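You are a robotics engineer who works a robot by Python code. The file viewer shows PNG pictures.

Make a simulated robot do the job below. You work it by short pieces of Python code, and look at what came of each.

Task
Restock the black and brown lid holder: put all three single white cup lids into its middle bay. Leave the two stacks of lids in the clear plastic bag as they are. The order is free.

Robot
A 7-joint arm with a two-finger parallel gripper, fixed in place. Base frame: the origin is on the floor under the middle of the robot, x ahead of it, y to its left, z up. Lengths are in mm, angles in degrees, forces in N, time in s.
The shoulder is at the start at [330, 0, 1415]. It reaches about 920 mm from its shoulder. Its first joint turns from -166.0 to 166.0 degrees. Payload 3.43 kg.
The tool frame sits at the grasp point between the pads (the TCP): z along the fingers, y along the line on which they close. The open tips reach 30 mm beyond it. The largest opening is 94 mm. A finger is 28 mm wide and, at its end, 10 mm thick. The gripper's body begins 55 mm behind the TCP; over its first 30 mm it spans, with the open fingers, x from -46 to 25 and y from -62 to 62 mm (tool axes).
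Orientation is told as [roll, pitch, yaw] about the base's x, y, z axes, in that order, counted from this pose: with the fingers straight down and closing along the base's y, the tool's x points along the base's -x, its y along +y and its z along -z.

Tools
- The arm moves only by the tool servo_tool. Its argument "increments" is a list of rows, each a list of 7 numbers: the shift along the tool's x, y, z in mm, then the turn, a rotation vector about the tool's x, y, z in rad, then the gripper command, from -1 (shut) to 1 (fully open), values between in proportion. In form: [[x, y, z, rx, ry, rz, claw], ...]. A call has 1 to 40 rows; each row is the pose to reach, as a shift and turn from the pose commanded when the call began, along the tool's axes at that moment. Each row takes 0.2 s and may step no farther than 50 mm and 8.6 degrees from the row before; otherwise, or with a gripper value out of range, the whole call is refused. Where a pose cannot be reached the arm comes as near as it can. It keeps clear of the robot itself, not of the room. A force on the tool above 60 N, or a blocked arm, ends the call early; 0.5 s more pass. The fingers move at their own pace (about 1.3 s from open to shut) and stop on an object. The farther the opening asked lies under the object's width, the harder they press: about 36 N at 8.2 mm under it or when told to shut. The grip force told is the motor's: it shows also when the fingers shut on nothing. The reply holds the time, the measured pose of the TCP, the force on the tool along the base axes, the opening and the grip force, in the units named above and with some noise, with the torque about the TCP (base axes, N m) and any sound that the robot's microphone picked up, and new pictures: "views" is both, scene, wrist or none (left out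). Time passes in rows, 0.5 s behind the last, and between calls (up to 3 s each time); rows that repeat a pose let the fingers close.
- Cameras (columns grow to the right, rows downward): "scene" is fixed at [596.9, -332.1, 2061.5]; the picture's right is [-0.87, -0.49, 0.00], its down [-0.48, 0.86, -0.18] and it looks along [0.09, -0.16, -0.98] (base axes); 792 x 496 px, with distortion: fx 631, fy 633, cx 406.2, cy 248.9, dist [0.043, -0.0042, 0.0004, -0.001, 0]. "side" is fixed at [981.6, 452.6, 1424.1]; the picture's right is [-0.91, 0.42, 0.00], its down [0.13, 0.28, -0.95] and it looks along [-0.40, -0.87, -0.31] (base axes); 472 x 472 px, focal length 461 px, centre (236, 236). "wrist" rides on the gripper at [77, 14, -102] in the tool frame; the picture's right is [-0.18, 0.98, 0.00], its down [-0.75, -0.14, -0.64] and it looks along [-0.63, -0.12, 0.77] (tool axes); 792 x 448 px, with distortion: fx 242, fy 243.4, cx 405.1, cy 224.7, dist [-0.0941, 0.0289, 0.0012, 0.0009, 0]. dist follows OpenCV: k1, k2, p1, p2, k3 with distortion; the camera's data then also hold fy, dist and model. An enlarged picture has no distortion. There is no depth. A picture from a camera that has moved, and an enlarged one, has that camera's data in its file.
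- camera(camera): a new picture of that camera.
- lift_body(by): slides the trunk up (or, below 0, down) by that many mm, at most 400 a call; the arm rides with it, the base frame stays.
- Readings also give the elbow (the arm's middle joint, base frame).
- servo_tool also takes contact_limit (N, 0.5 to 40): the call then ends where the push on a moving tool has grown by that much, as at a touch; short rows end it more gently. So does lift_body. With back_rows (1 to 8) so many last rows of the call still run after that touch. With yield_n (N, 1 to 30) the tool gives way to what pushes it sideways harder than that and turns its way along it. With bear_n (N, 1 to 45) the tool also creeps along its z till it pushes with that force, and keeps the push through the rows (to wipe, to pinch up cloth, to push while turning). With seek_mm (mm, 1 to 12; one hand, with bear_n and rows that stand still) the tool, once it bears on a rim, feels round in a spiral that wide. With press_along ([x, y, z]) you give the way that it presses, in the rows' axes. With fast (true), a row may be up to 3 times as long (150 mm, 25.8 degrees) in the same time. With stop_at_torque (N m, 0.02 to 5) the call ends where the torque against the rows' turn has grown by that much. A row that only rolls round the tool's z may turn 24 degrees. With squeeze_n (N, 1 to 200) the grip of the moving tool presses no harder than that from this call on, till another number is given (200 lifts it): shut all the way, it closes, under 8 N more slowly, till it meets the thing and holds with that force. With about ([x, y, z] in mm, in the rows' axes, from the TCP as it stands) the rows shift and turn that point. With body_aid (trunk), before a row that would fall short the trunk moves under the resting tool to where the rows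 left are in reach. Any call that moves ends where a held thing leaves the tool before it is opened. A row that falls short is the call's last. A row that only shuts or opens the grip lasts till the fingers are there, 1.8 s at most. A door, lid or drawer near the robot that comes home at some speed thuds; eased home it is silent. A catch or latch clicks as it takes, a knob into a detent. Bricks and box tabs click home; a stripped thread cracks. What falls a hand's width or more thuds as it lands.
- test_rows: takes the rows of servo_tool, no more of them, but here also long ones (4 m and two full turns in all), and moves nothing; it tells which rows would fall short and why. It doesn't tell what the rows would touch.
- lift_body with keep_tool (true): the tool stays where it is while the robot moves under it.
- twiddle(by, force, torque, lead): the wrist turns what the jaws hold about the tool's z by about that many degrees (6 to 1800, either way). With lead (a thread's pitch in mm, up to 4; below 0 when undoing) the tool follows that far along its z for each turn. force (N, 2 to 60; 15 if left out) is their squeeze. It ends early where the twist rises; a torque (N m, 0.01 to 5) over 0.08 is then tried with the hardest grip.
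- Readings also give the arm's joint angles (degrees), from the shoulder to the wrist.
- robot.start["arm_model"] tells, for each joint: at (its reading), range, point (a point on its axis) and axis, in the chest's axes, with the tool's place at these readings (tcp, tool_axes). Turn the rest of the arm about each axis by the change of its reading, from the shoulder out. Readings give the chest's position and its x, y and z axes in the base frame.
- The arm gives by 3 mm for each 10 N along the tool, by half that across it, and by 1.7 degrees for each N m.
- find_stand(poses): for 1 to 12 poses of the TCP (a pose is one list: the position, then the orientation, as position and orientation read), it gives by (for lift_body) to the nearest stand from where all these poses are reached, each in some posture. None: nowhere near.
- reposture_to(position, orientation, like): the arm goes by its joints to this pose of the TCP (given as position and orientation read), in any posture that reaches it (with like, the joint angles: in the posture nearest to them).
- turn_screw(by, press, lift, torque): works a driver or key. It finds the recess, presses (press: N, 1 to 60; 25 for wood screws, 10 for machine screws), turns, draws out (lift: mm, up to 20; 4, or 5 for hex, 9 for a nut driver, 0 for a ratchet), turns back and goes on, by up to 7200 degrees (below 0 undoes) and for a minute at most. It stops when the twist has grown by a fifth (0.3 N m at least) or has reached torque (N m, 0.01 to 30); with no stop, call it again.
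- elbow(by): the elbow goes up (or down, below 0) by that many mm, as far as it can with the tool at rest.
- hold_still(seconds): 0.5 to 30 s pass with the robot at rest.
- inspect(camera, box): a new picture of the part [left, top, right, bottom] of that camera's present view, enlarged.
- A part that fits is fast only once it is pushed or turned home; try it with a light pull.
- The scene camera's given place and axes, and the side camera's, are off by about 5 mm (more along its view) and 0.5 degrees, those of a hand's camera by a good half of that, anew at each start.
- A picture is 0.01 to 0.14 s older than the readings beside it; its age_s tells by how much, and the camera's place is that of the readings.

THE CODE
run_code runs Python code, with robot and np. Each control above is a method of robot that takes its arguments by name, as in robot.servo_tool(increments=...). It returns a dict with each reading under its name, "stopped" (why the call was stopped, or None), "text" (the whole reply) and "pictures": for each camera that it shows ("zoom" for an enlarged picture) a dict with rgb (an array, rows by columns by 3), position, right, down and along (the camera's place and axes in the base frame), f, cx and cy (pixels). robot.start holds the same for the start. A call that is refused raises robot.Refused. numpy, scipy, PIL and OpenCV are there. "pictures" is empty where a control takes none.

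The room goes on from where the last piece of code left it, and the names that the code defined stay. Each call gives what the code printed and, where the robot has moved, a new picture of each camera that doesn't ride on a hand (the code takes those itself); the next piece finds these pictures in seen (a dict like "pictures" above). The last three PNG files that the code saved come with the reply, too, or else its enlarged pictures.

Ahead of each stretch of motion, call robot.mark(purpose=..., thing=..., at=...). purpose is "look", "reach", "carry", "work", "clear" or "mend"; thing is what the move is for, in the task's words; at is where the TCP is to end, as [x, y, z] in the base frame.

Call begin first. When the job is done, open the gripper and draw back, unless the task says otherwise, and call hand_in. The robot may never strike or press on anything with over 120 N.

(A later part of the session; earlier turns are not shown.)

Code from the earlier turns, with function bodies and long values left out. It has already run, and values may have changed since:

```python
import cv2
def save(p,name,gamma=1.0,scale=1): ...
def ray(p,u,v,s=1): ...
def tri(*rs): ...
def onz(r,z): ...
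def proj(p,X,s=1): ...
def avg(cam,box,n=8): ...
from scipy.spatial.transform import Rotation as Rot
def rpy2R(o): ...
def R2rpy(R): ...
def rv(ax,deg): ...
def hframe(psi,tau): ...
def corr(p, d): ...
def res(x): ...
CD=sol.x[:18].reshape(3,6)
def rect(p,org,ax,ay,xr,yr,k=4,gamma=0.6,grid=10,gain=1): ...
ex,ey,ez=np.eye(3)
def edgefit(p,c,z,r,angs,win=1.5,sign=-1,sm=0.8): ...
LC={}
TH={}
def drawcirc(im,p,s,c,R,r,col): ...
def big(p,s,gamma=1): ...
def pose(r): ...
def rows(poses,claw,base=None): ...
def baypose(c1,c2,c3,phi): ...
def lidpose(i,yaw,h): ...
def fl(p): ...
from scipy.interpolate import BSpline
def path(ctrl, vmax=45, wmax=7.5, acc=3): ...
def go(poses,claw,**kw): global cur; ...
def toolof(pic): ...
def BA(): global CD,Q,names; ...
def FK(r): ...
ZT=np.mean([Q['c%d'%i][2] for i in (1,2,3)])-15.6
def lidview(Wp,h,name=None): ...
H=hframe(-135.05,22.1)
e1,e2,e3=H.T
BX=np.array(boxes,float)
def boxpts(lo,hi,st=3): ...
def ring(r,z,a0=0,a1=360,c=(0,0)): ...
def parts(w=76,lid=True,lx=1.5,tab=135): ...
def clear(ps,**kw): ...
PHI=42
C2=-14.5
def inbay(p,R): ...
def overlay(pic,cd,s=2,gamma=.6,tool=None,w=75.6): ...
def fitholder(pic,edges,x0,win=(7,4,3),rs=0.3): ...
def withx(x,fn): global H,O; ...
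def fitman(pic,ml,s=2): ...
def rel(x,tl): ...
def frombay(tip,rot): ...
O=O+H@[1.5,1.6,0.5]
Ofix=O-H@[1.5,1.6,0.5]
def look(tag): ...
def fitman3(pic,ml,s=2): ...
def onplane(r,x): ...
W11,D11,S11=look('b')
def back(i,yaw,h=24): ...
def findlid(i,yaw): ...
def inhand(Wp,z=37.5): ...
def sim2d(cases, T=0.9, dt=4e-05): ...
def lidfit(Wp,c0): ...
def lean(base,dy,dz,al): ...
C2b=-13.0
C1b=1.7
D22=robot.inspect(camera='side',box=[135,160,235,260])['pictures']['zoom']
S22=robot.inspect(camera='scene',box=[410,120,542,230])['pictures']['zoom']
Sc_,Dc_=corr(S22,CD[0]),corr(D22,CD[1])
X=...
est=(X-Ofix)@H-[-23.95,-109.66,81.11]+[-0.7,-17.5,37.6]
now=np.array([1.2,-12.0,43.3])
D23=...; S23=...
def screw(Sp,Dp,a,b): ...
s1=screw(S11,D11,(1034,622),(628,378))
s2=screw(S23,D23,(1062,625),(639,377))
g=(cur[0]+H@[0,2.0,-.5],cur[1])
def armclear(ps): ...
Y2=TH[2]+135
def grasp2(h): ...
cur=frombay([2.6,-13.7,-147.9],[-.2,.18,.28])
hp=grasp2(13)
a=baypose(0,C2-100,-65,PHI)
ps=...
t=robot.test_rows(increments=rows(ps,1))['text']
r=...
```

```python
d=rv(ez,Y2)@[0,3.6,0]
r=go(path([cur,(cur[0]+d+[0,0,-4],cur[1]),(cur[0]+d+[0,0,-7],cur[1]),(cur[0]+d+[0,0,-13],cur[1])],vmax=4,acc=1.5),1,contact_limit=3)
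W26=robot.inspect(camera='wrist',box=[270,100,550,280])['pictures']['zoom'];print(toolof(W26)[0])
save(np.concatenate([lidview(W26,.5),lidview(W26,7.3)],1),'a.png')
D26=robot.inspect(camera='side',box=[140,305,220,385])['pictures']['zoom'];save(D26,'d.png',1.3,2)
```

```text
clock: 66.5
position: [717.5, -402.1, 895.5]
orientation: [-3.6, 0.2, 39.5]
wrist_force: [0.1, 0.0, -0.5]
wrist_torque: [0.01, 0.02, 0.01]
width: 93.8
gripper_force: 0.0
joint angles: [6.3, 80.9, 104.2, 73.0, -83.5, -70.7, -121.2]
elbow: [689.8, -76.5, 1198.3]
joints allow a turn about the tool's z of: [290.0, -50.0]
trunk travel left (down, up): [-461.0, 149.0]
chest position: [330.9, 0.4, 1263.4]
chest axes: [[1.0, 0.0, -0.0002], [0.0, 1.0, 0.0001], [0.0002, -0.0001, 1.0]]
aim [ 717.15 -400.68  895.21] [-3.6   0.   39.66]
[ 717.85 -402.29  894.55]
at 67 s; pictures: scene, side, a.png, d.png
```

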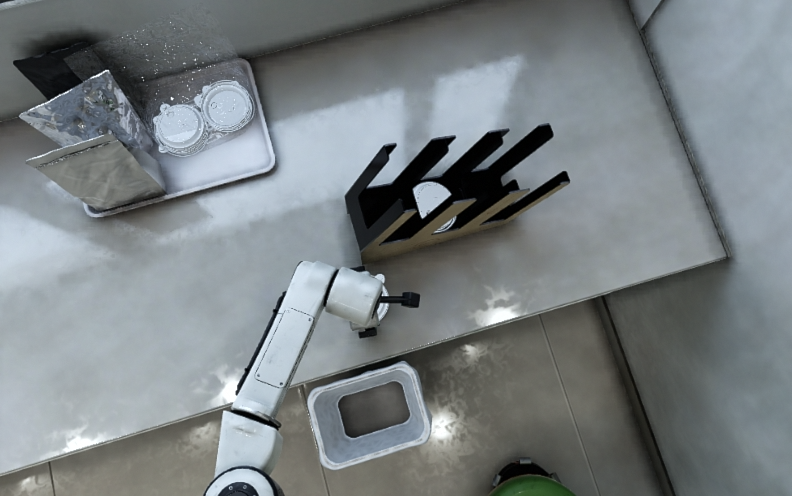

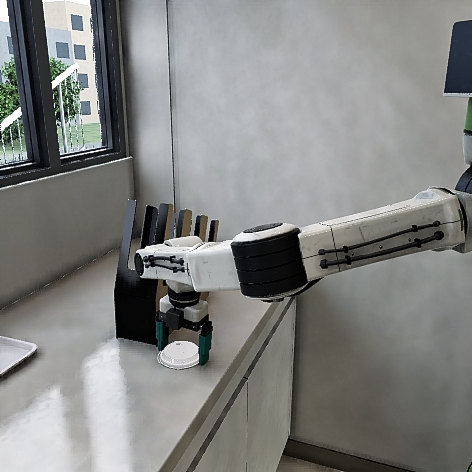

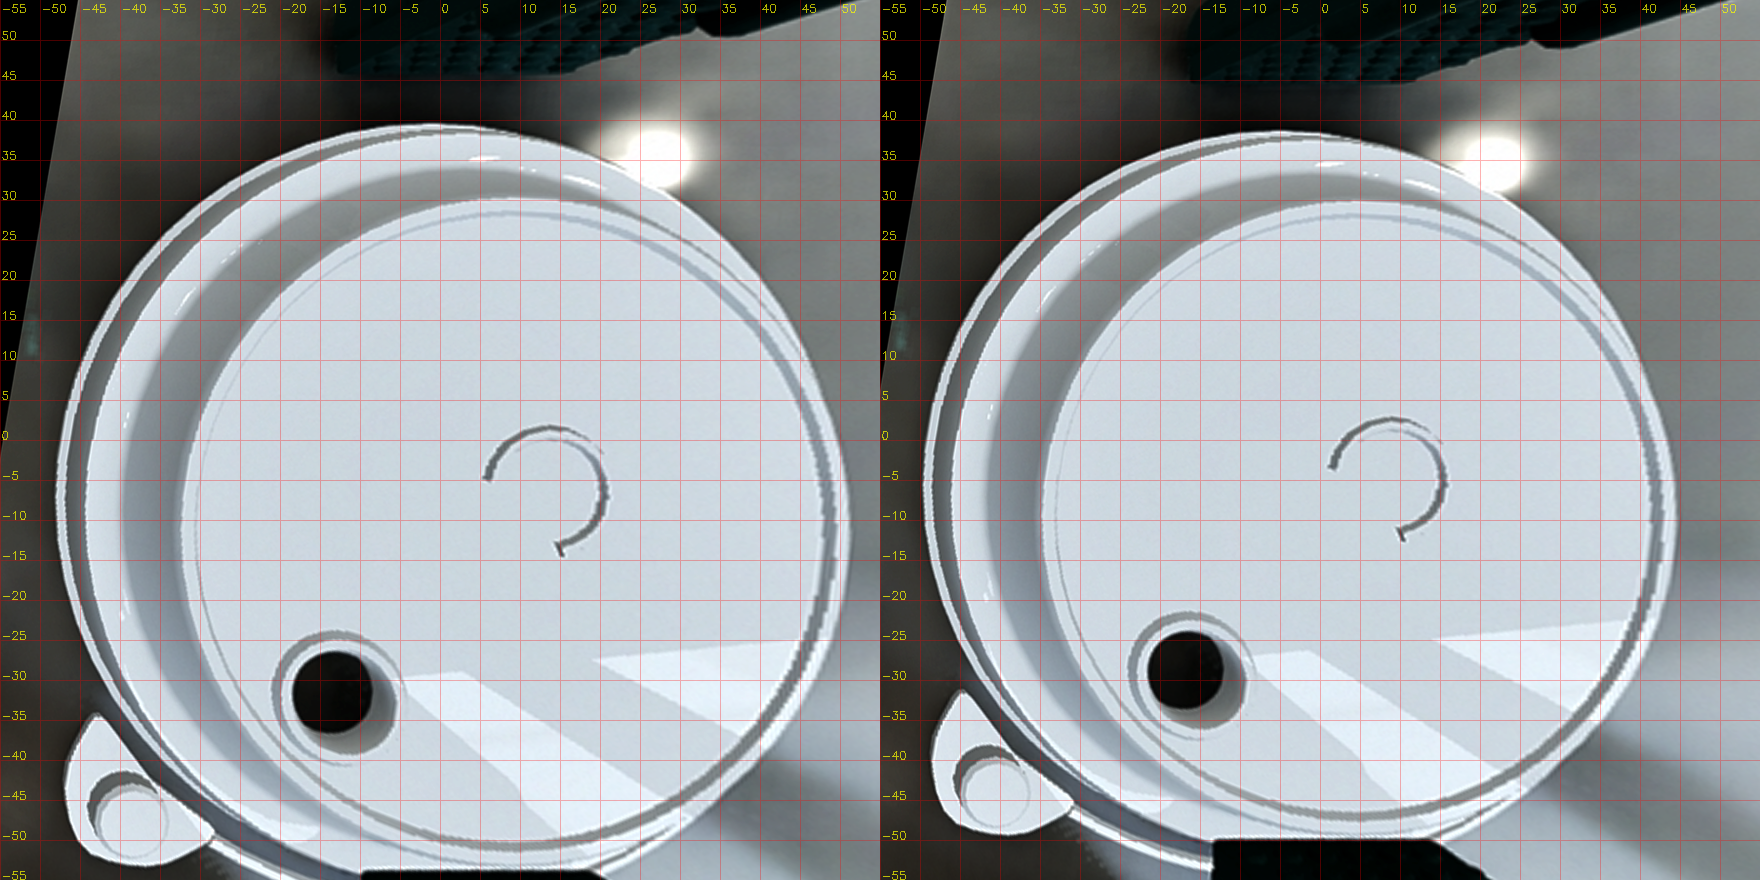

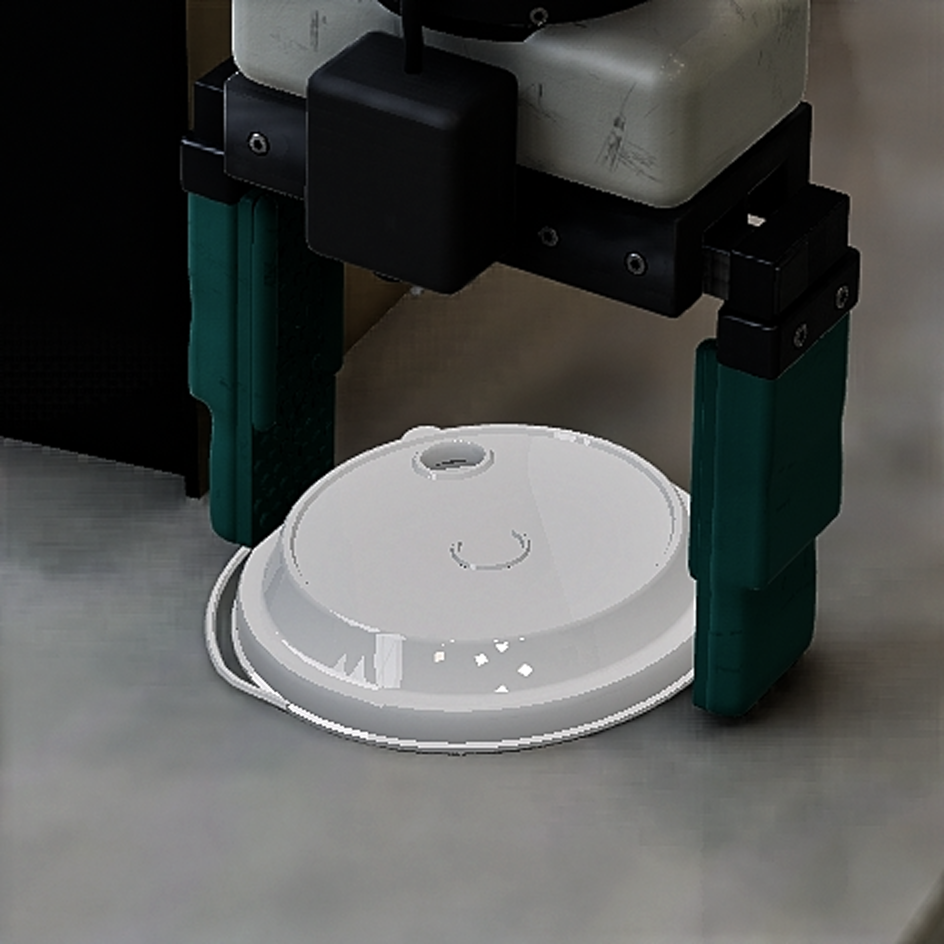

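```python
r=go([tuple(cur)]*5,-1,squeeze_n=6)
W27=robot.inspect(camera='wrist',box=[270,100,550,280])['pictures']['zoom']
if 79<r['width']<84:
    robot.mark(purpose='carry',thing='third single white cup lid',at=fl(baypose(0,C2b,-147,PHI)[0]))
    r=go(path([cur,(cur[0]+[0,0,25]-3*e2,cur[1])],vmax=11,acc=2),-1)
W28=robot.inspect(camera='wrist',box=[270,100,550,280])['pictures']['zoom'];t=toolof(W28);print(t[0],R2rpy(t[1]))
def inh(Wp):
    t=toolof(Wp);Rl=t[1]@rv(ex,-3.6)
    return rect(corr(Wp,CD[2]),t[0]+t[1]@[0,0,36],Rl[:,0],Rl[:,1],(-55,55),(-55,55),k=8,gamma=1.5,grid=5)
save(np.concatenate([inh(W27),inh(W28)],1),'a.png')
```

```text
clock: 69.3
position: [717.5, -402.0, 895.5]
orientation: [-3.5, 0.3, 39.4]
wrist_force: [0.2, -0.5, 1.9]
mean force: [-0.2, -0.11, 0.71]
wrist_torque: [-0.03, -0.03, -0.01]
width: 81.5
gripper_force: 5.9
joint angles: [6.3, 80.8, 104.1, 73.0, -83.4, -70.7, -121.1]
elbow: [689.7, -79.7, 1194.2]
joints allow a turn about the tool's z of: [290.0, -50.0]
trunk travel left (down, up): [-461.0, 149.0]
chest position: [330.8, 0.5, 1263.5]
chest axes: [[1.0, 0.0, -0.0002], [0.0, 1.0, 0.0], [0.0002, 0.0, 1.0]]
aim [ 717.15 -400.68  895.21] [-3.6   0.   39.66]
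clock: 70.7
position: [714.5, -401.6, 920.8]
orientation: [-3.5, 0.3, 39.4]
wrist_force: [-1.0, -0.3, -0.1]
wrist_torque: [-0.01, -0.01, -0.04]
width: 81.4
gripper_force: 6.6
joint angles: [5.6, 83.0, 103.4, 75.5, -84.7, -72.2, -122.4]
elbow: [691.4, -71.0, 1214.4]
joints allow a turn about the tool's z of: [290.0, -50.0]
trunk travel left (down, up): [-461.0, 149.0]
chest position: [329.4, -0.3, 1265.8]
chest axes: [[1.0, 0.0, -0.0002], [0.0, 1.0, 0.0], [0.0002, 0.0, 1.0]]
aim [ 715.03 -398.56  920.21] [-3.6   0.   39.66]
[ 714.46 -401.73  920.04] [-3.62  0.35 39.53]
at 71 s; pictures: scene, side, a.png
```

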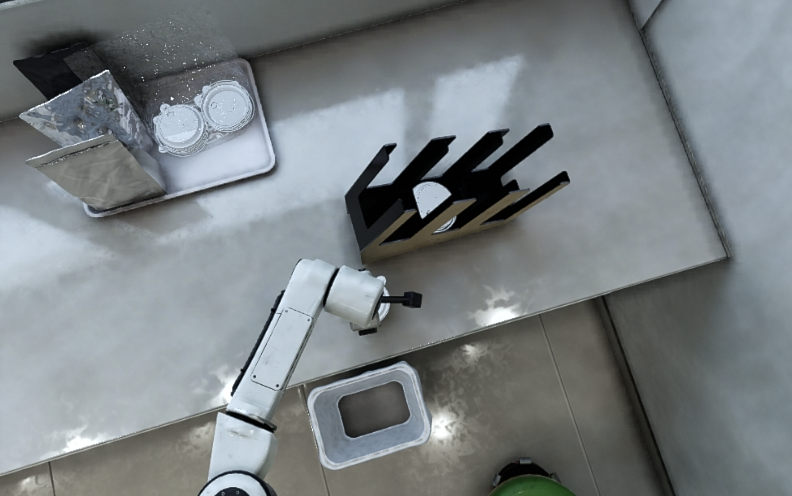

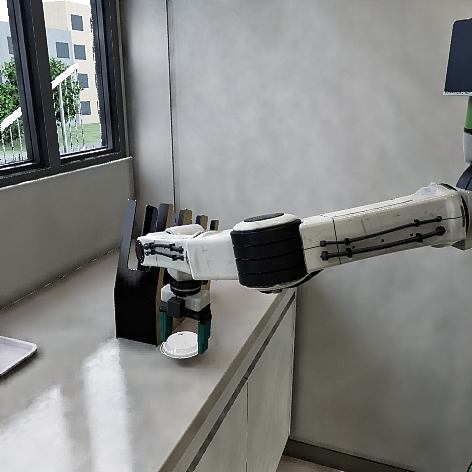

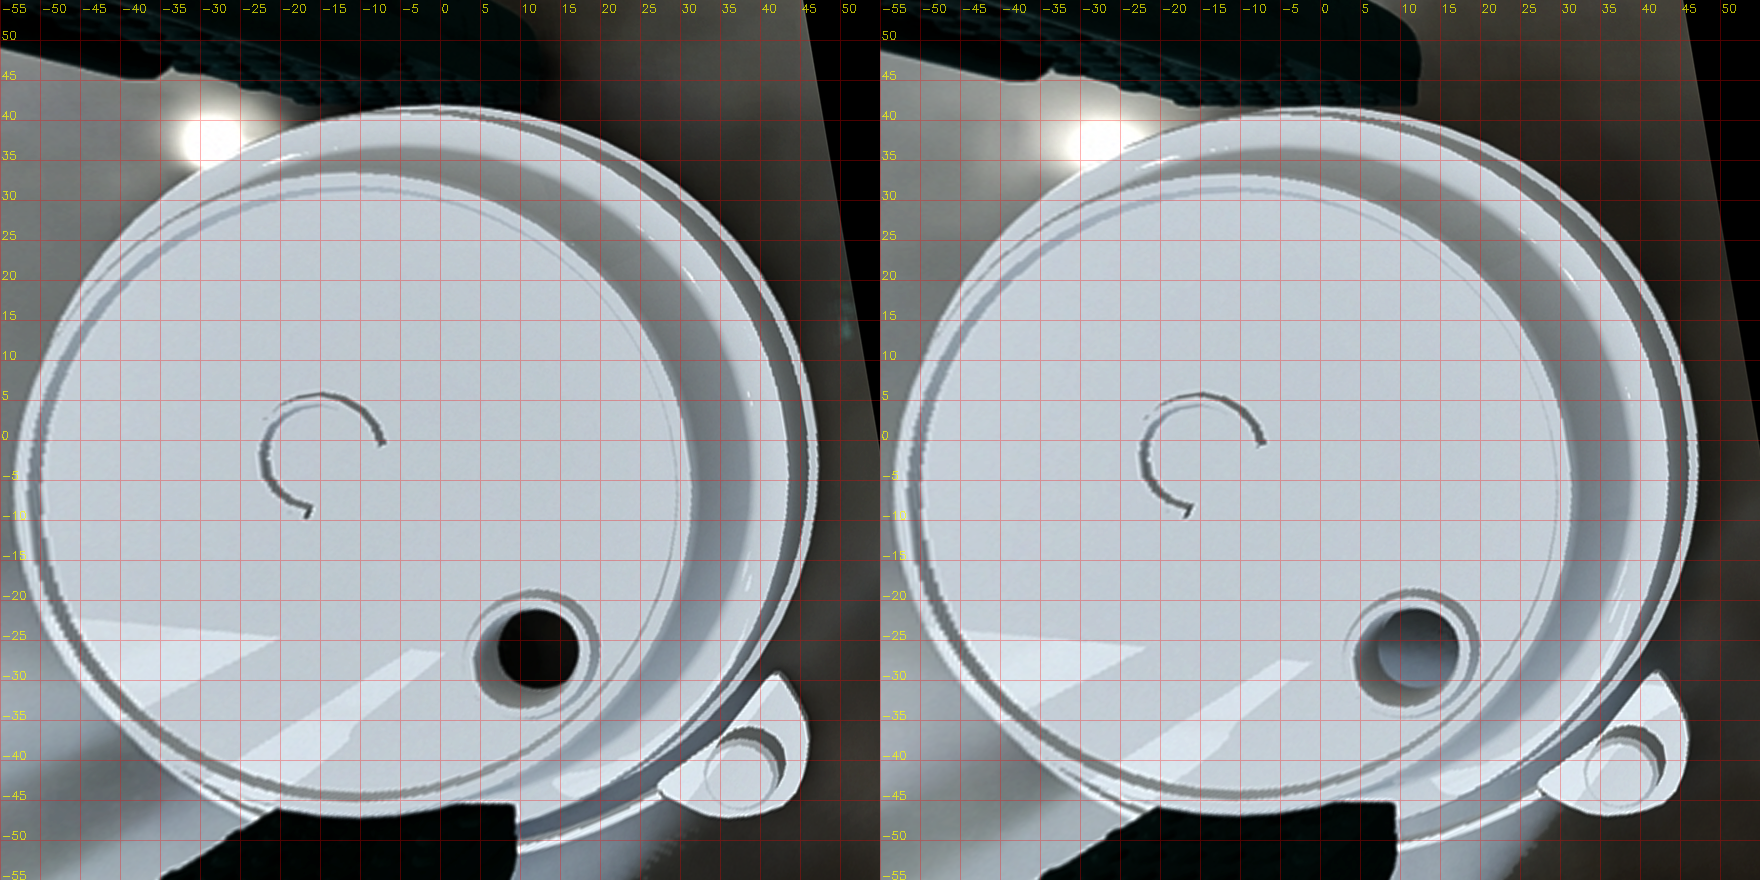

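```python
def path2(ctrl,spin,vmax=36,wmax=8,acc=3):
    n=len(ctrl);k=2;t=np.r_[[0]*k,np.linspace(0,1,n-k+1),[1]*k]
    sp=BSpline(t,np.c_[[c[0] for c in ctrl],[R2rpy(c[1]) for c in ctrl],spin],k);u=np.linspace(0,1,600);V=sp(u)
    mk=lambda x:rpy2R(x[3:6])@rv(ez,x[6])
    Rs=Rot.from_matrix([mk(x) for x in V])
    dl=np.linalg.norm(np.diff(V[:,:3],axis=0),axis=1)/vmax;da=np.degrees((Rs[:-1].inv()*Rs[1:]).magnitude())/wmax
    s=np.r_[0,np.cumsum((dl**4+da**4)**.25+1e-12)];N=1
    while True:
        i=np.arange(N);v=np.minimum(1,np.minimum(i+.7,N-i-.5)/acc)
        if v.sum()>=s[-1]:break
        N+=1
    return [(x[:3],mk(x)) for x in sp(np.interp(np.cumsum(v)/v.sum()*s[-1],s,u))]
FL=rv(ez,180)
def bayflip(*a): p,R=baypose(*a);return p,R@FL
cur=[np.array([714.5,-401.2,920.4]),rpy2R([-3.56,.25,39.47])]
C1c=0.3
m=baypose(-35,-150,70,PHI)
ps=path2([cur,(cur[0]+[0,0,70]-22*e2,rpy2R([-8,-3,40])),(m[0],rpy2R([-32,-18,44])),baypose(C1c,C2b,85,PHI),baypose(C1c,C2b,46,PHI)],[0,25,135,180,180])
print(len(ps),clear(ps,w=81,lx=.3,tab=-45),clear(ps[4:-4],w=81,lx=.3,tab=-45),armclear(ps))
t=robot.test_rows(increments=rows(ps+[bayflip(C1c,C2b,-147,PHI)],-1))['text'];print(t)
c=clear(ps[4:-4],w=81,lx=.3,tab=-45)
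if t.startswith('every') and min(c[k][0] for k in ('lid','tab','fing','cam','box'))>15 and min(armclear(ps))>15:
    r=go(ps,-1)
    W29=robot.inspect(camera='wrist',box=[190,40,550,260])['pictures']['zoom'];tl=toolof(W29);print(inbay(tl[0],tl[1]@FL),inbay(pose(r)[0],pose(r)[1]@FL))
    save(overlay(W29,CD[2],tool=tl,w=81.4),'a.png')
    D29=robot.inspect(camera='side',box=[135,160,235,260])['pictures']['zoom'];save(D29,'b.png',.7,2)
    S29=robot.inspect(camera='scene',box=[410,120,542,230])['pictures']['zoom'];save(S29,'c.png',.6,2)
```

```text
28 {'fing': (19.9, 27), 'rail': (35.9, 0), 'box': (74.4, 7), 'cam': (92.9, 0), 'wrist': (-0.6, 0), 'lid': (19.2, 27), 'tab': (12.8, 27)} {'fing': (42.3, 0), 'rail': (51.6, 0), 'box': (74.4, 3), 'cam': (132.2, 0), 'wrist': (20.2, 0), 'lid': (44.5, 0), 'tab': (39.9, 0)} [71, 77, 82, 85, 84, 80, 74, 71, 74, 84, 102, 125, 149, 171, 186, 198, 210, 219, 227, 233, 237, 238, 236, 231, 225, 215, 201, 195]
would fall short: row 26, 27, 28, 29 (row 26: the arm is stretched; short by 16.0 mm and 253.0 degrees; another posture of the arm reaches the last pose; with body_aid the robot looks for a place from which the rows are in reach)
at 71 s; pictures: scene, side
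```

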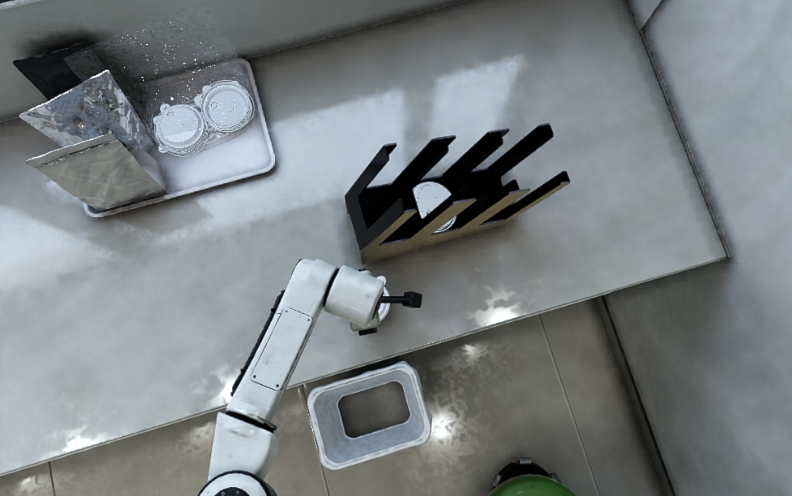

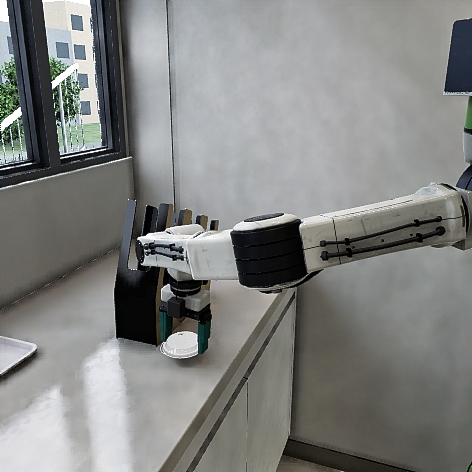

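```python
print(np.array(rows(ps,-1))[23:,3:6])
def rows(poses,claw,base=None):
    p0,Rb=base or cur;out=[];prev=np.zeros(3)
    for (p,R),c in zip(poses,np.broadcast_to(claw,(len(poses),))):
        v=Rot.from_matrix(Rb.T@R).as_rotvec();n=np.linalg.norm(v)
        if n>1:
            v2=v*(1-2*np.pi/n)
            if np.linalg.norm(v2-prev)<np.linalg.norm(v-prev):v=v2
        prev=v;out.append([float(x) for x in np.r_[Rb.T@(p-p0),v,c]])
    return out
t=robot.test_rows(increments=rows(ps+[bayflip(C1c,C2b,-147,PHI)],-1))['text'];print(t)
if t.startswith('every'):
    r=go(ps,-1)
    W29=robot.inspect(camera='wrist',box=[190,40,550,260])['pictures']['zoom'];tl=toolof(W29);print(inbay(tl[0],tl[1]@FL),inbay(pose(r)[0],pose(r)[1]@FL))
    save(overlay(W29,CD[2],tool=tl,w=81.4),'a.png')
    D29=robot.inspect(camera='side',box=[135,160,235,260])['pictures']['zoom'];save(D29,'b.png',.7,2)
    S29=robot.inspect(camera='scene',box=[410,120,542,230])['pictures']['zoom'];save(S29,'c.png',.6,2)
```

```text
[[-0.43 -0.92  2.76]
 [-0.52 -0.96  2.86]
 [ 0.59  0.98 -2.9 ]
 [ 0.6   0.97 -2.86]
 [ 0.61  0.97 -2.86]]
every row is in reach
clock: 76.8
position: [593.9, -664.7, 1181.4]
orientation: [41.8, 22.2, -135.0]
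wrist_force: [0.4, -0.7, 0.4]
wrist_torque: [-0.04, 0.0, 0.0]
width: 81.4
gripper_force: 6.4
joint angles: [48.3, 106.6, 102.8, 56.8, -64.7, -82.7, 36.9]
elbow: [540.1, -291.2, 1361.4]
joints allow a turn about the tool's z of: [130.0, -270.0]
trunk travel left (down, up): [-461.0, 149.0]
chest position: [330.4, -0.2, 1266.5]
chest axes: [[1.0, 0.0, -0.0002], [0.0, 1.0, 0.0001], [0.0002, -0.0001, 1.0]]
aim [ 594.38 -664.36 1182.39] [  42.     22.1  -135.05]
(array([ -0.1 , -10.18,  43.69]), array([-0.19,  0.12,  0.07])) (array([  1.16, -13.18,  45.22]), array([-0.22,  0.1 ,  0.05]))
at 77 s; pictures: scene, side, a.png, b.png, c.png
```

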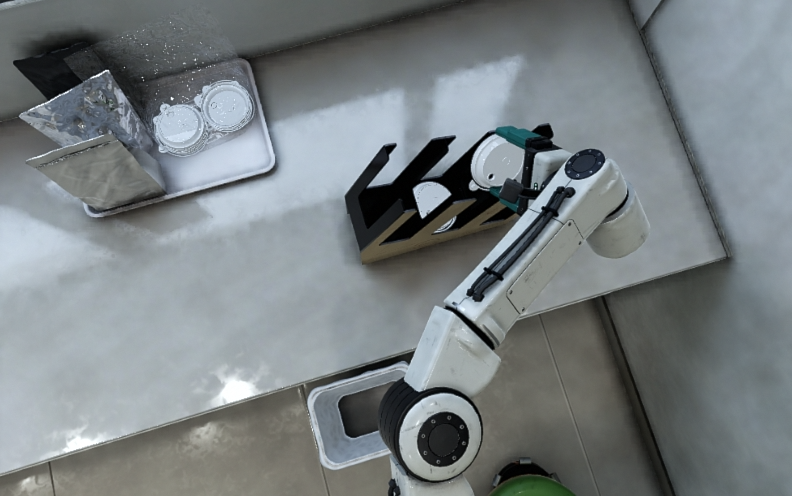

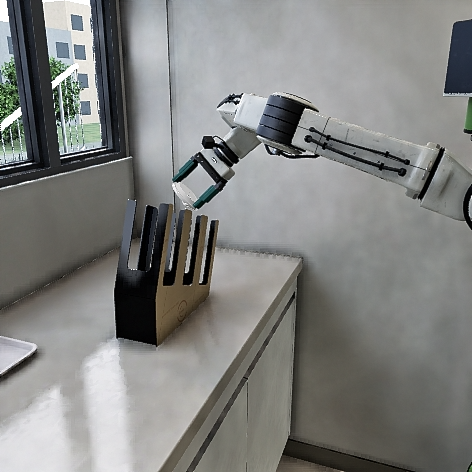

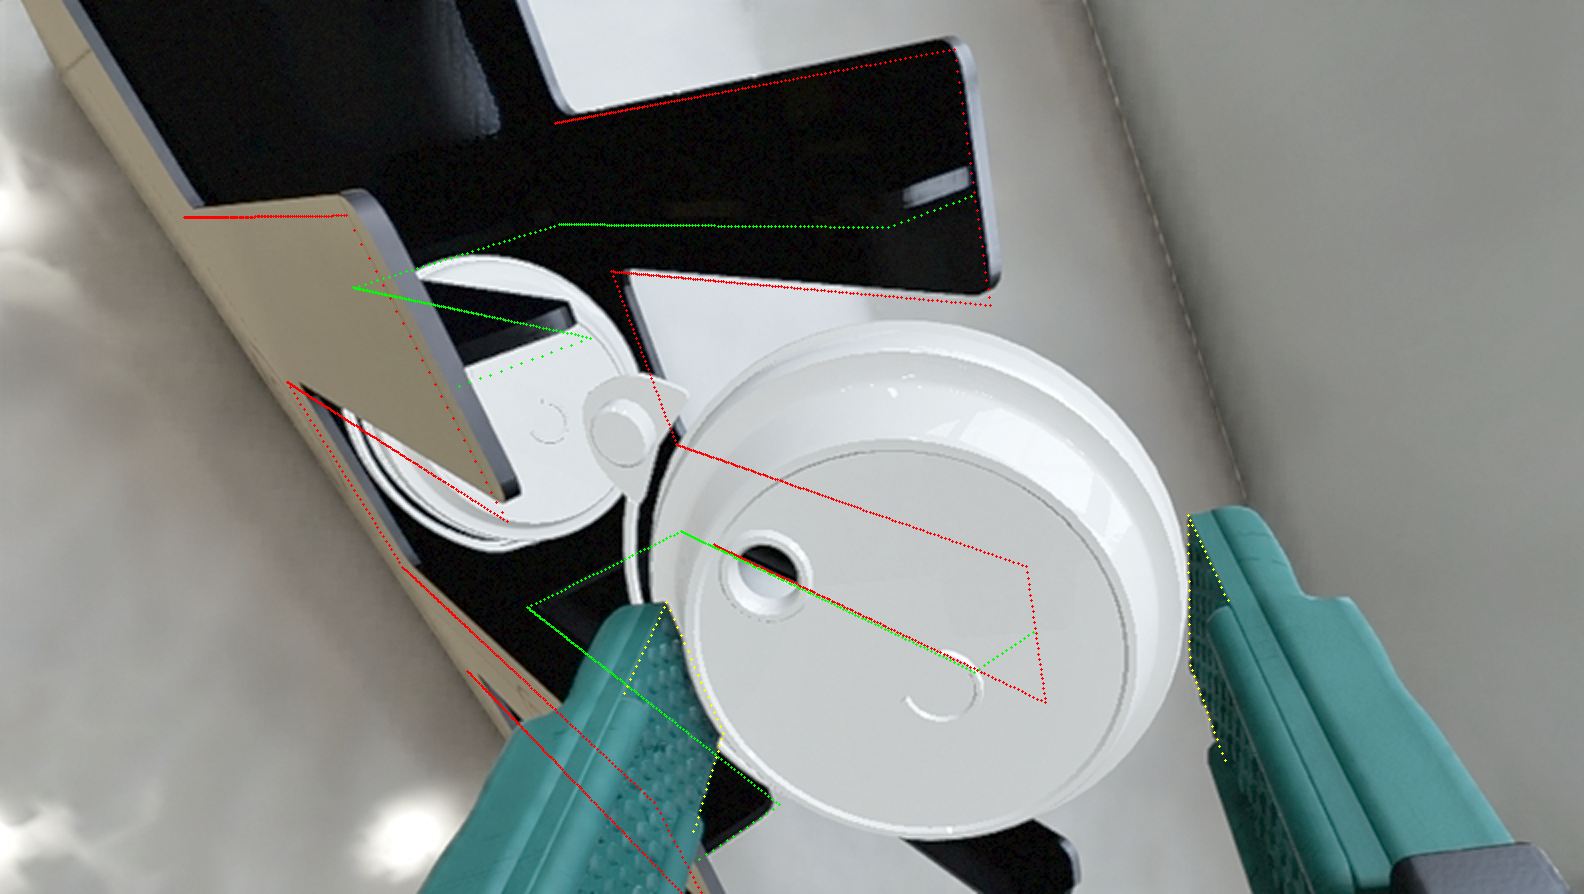

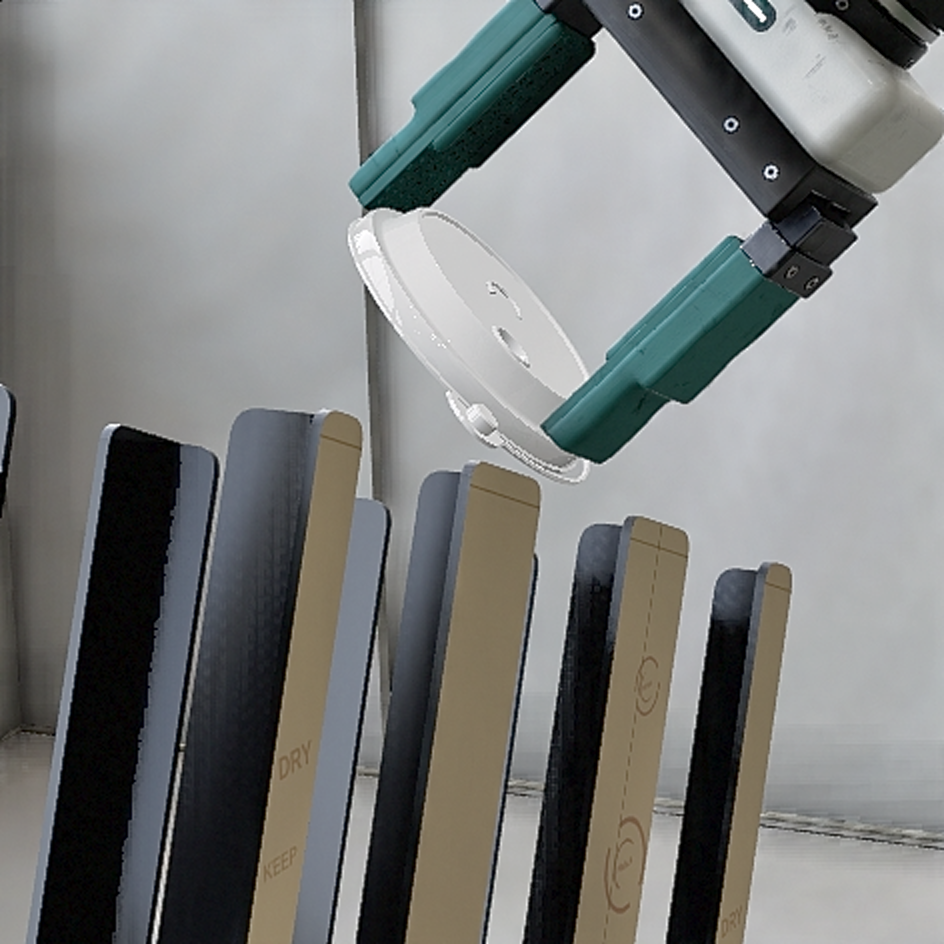

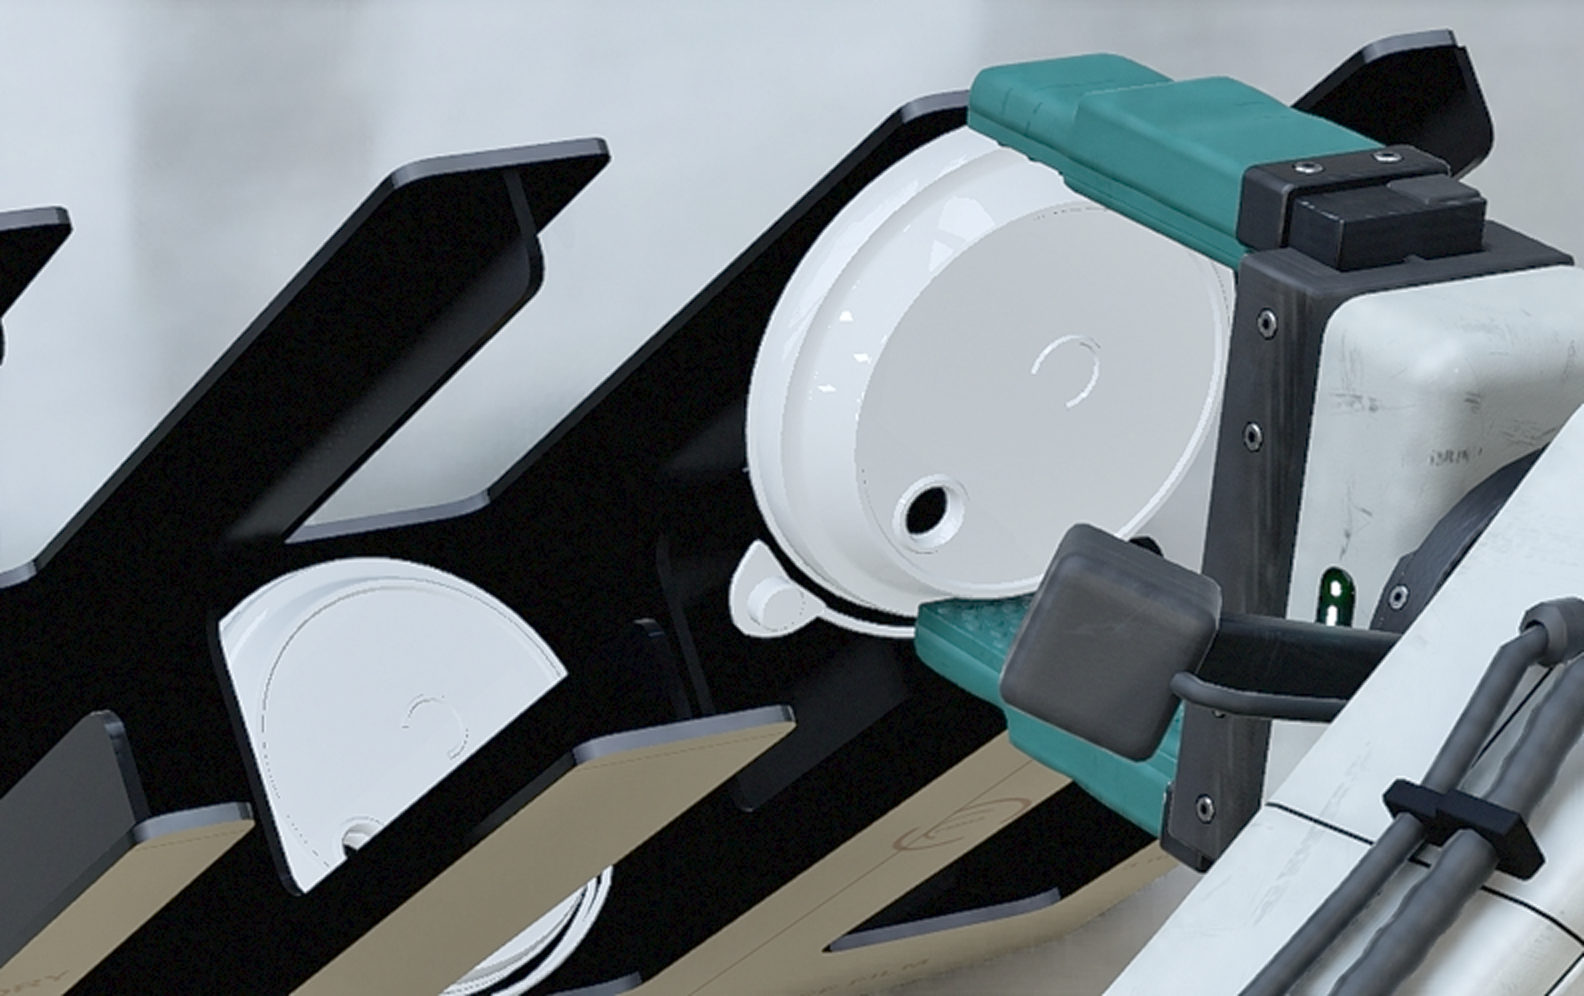

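```python
Sc_,Dc_=corr(S29,CD[0]),corr(D29,CD[1])
for n,a,b in (('hole',(930,513),(513,346)),('c',(1065,371),(504,300)),('screw',(1205,808),(771,172))):
    X,e=tri(ray(Sc_,*a,2),ray(Dc_,*b,2));print(n,(X-Ofix)@H,e)
est=(X-Ofix)@H-[-23.95,-109.66,81.11]+[-0.7,-17.5,37.6];print(est)
print(clear([bayflip(.5,-13,z,PHI) for z in (0,-60,-110,-147.5)],w=81,lx=.3,tab=-45))
Dz=robot.inspect(camera='side',box=[175,110,255,190])['pictures']['zoom'];im=big(Dz,2,.5);p_=corr(Dz,CD[1]);tp,tR=pose(r)
for u,v in proj(p_,parts()['cam']@tR.T+tp-(O-Ofix),2):cv2.circle(im,(int(u),int(v)),1,(255,0,0),-1)
save(im,'a.png')
```

```text
hole [-17.67 -33.87  37.13] [0.06102912665466192, 0.06102912665468815]
c [  5.65 -18.19  52.7 ] [0.22115747024797464, 0.2211574702480971]
screw [ -22.51 -103.66   88.73] [0.17829140137502622, 0.17829140137499153]
[  0.74 -11.5   45.22]
{'fing': (4.2, 3), 'rail': (4.5, 3), 'box': (4.7, 2), 'cam': (14.6, 3), 'wrist': (19.1, 3), 'lid': (2.8, 3), 'tab': (3.4, 3)}
at 77 s; pictures: a.png
```

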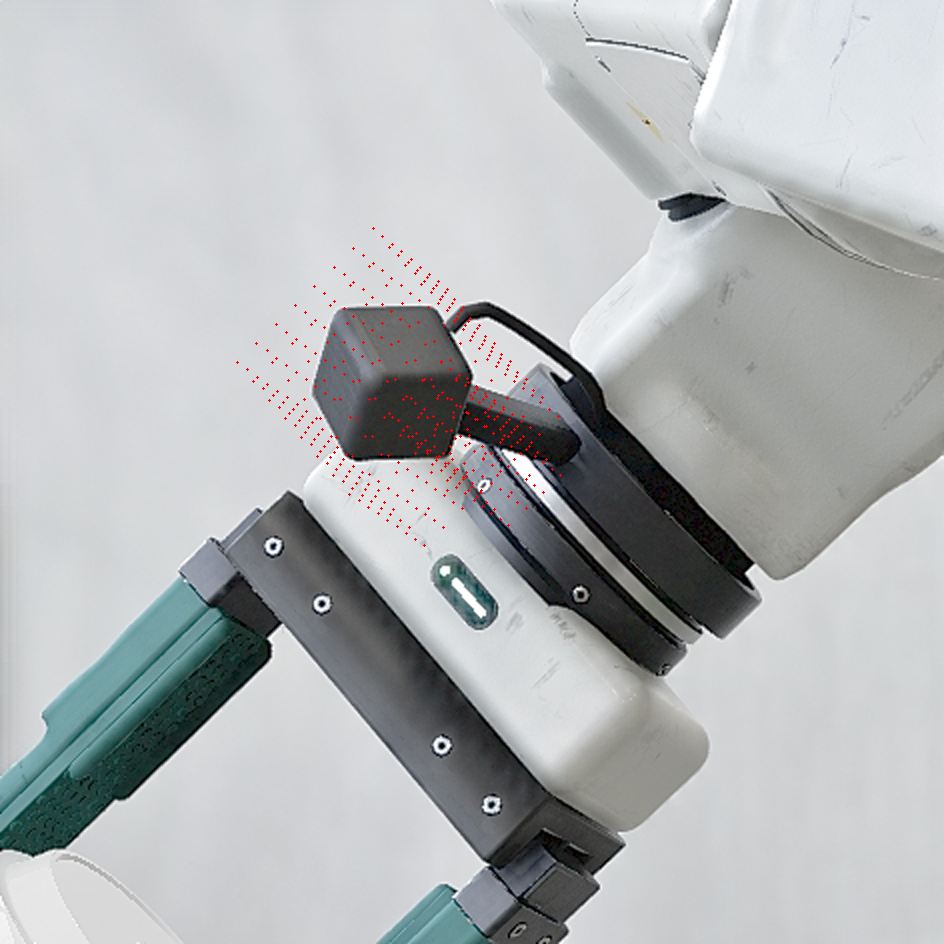

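```python
p_,R_=frombay([0.7,-11.7,45.2],[-.15,.1,.05]);cur=[p_,R_@FL]
ps=path([cur,bayflip(.2,-12.4,20,PHI),bayflip(.2,-12.4,-147.8,PHI)],vmax=5.15,acc=1.5);print(len(ps))
r=go(ps,-1,contact_limit=3)
W30,D30,S30=look('a');tl=toolof(W30);print(inbay(tl[0],tl[1]@FL),inbay(pose(r)[0],pose(r)[1]@FL))
```

```text
39
clock: 84.9
position: [646.5, -610.9, 1003.1]
orientation: [41.8, 22.2, -134.9]
wrist_force: [0.4, -0.1, 0.4]
wrist_torque: [0.0, 0.02, -0.01]
width: 81.4
gripper_force: 6.4
joint angles: [39.8, 94.2, 110.3, 67.6, -53.4, -73.2, 23.7]
elbow: [593.2, -264.0, 1278.1]
joints allow a turn about the tool's z of: [150.0, -260.0]
trunk travel left (down, up): [-461.0, 149.0]
chest position: [329.8, -0.2, 1265.8]
chest axes: [[1.0, 0.0, -0.0002], [0.0, 1.0, 0.0001], [0.0002, -0.0001, 1.0]]
aim [ 646.47 -613.21 1002.87] [  42.     22.1  -135.05]
(array([  -2.45,  -11.68, -149.  ]), array([  -0.06,  120.23, -133.94]))
(array([  -2.45,  -11.68, -149.  ]), array([-0.17,  0.02,  0.03])) (array([  -1.5 ,  -14.11, -148.3 ]), array([-0.26,  0.1 ,  0.14]))
at 85 s; pictures: scene, side, aw.png, ad.png, as.png
```

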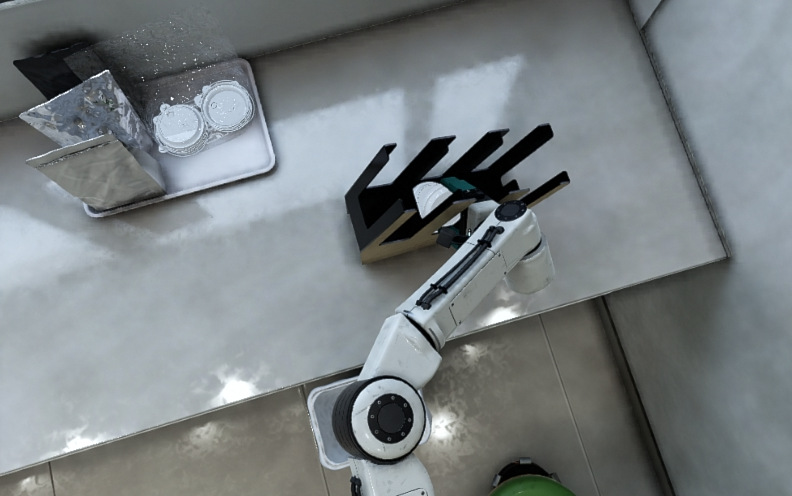

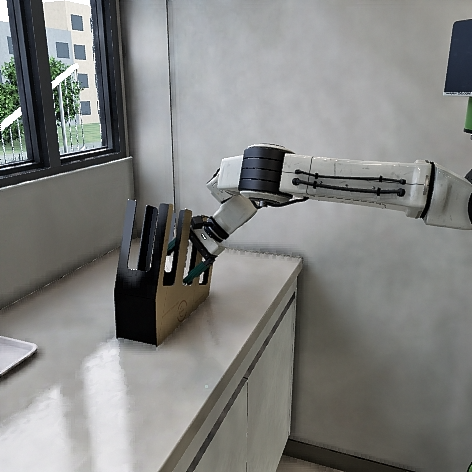

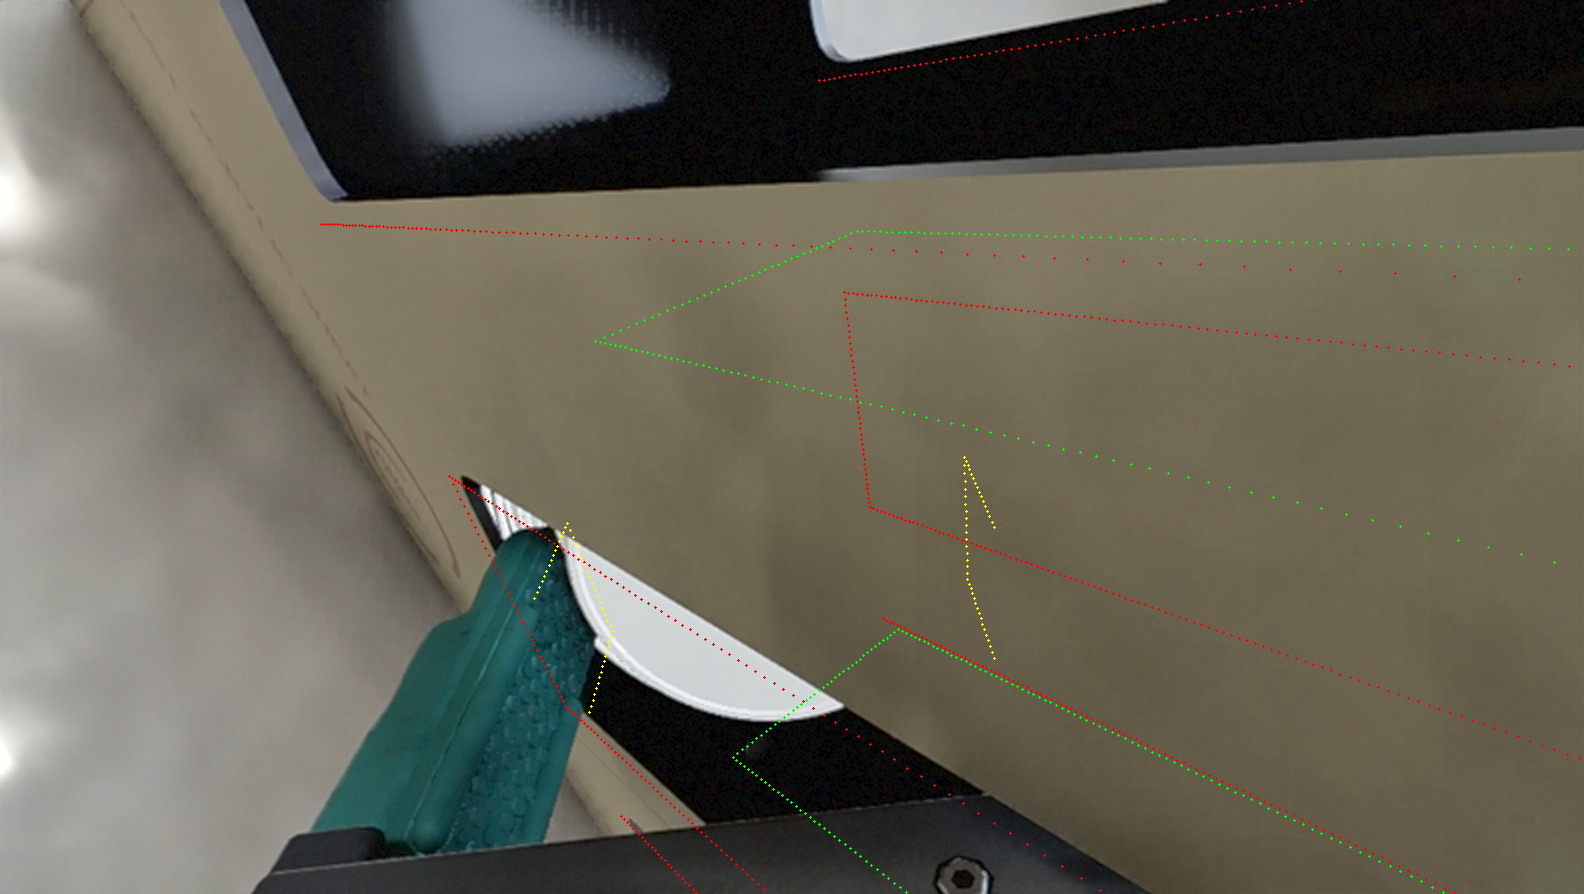

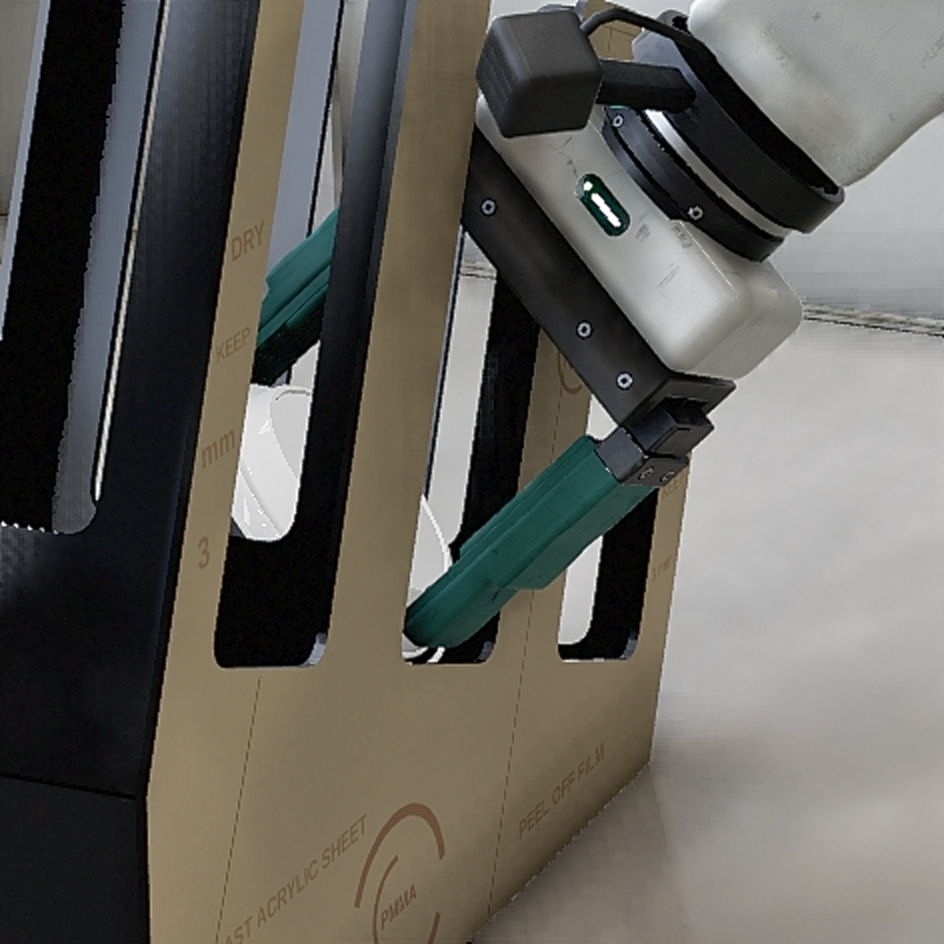

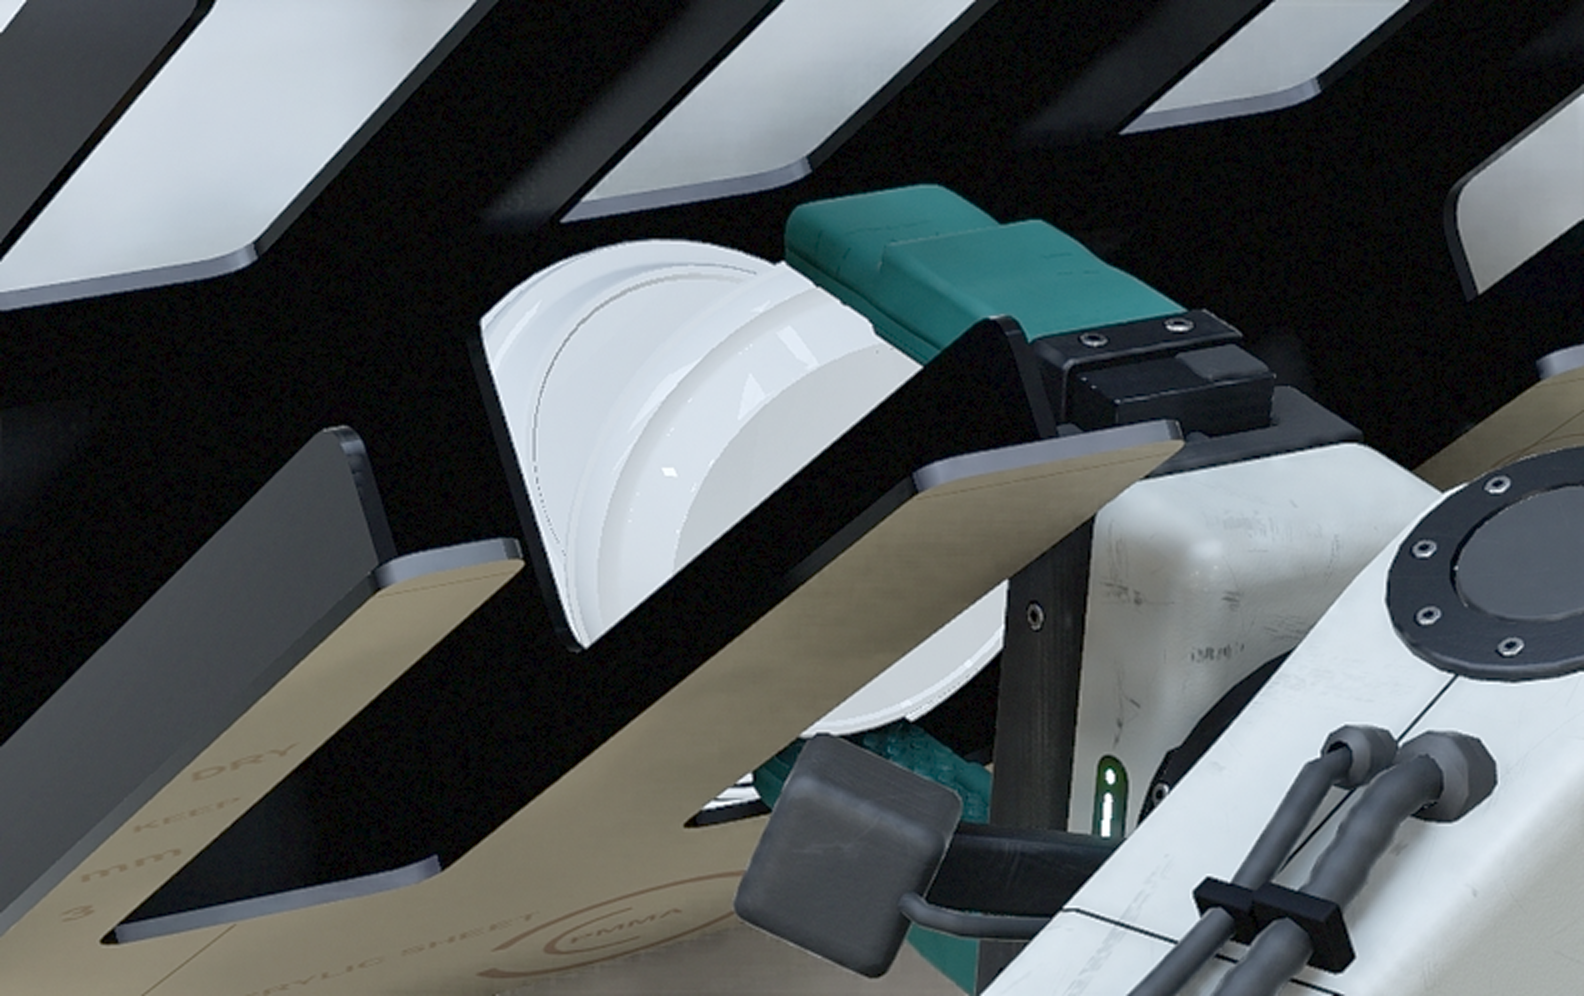

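```python
robot.mark(purpose='clear',thing='third single white cup lid',at=fl(cur[0]))
r=go([tuple(cur)],0.905)
W31,D31,S31=look('b')
```

```text
clock: 85.9
position: [646.7, -610.9, 1002.6]
orientation: [41.8, 22.2, -134.9]
wrist_force: [-0.3, 0.9, -0.7]
mean force: [-0.04, 0.06, 0.37]
wrist_torque: [-0.01, 0.0, 0.02]
width: 89.4
gripper_force: 0.0
joint angles: [39.8, 94.1, 110.3, 67.5, -53.4, -73.2, 23.8]
elbow: [594.4, -265.1, 1277.2]
joints allow a turn about the tool's z of: [150.0, -260.0]
trunk travel left (down, up): [-461.0, 149.0]
chest position: [329.8, -0.1, 1265.8]
chest axes: [[1.0, 0.0, -0.0002], [0.0, 1.0, 0.0001], [0.0002, -0.0001, 1.0]]
aim [ 646.47 -613.21 1002.87] [  42.     22.1  -135.05]
(array([  -2.36,  -11.67, -149.44]), array([  -0.05,  120.21, -133.97]))
at 86 s; pictures: scene, side, bw.png, bd.png, bs.png
```

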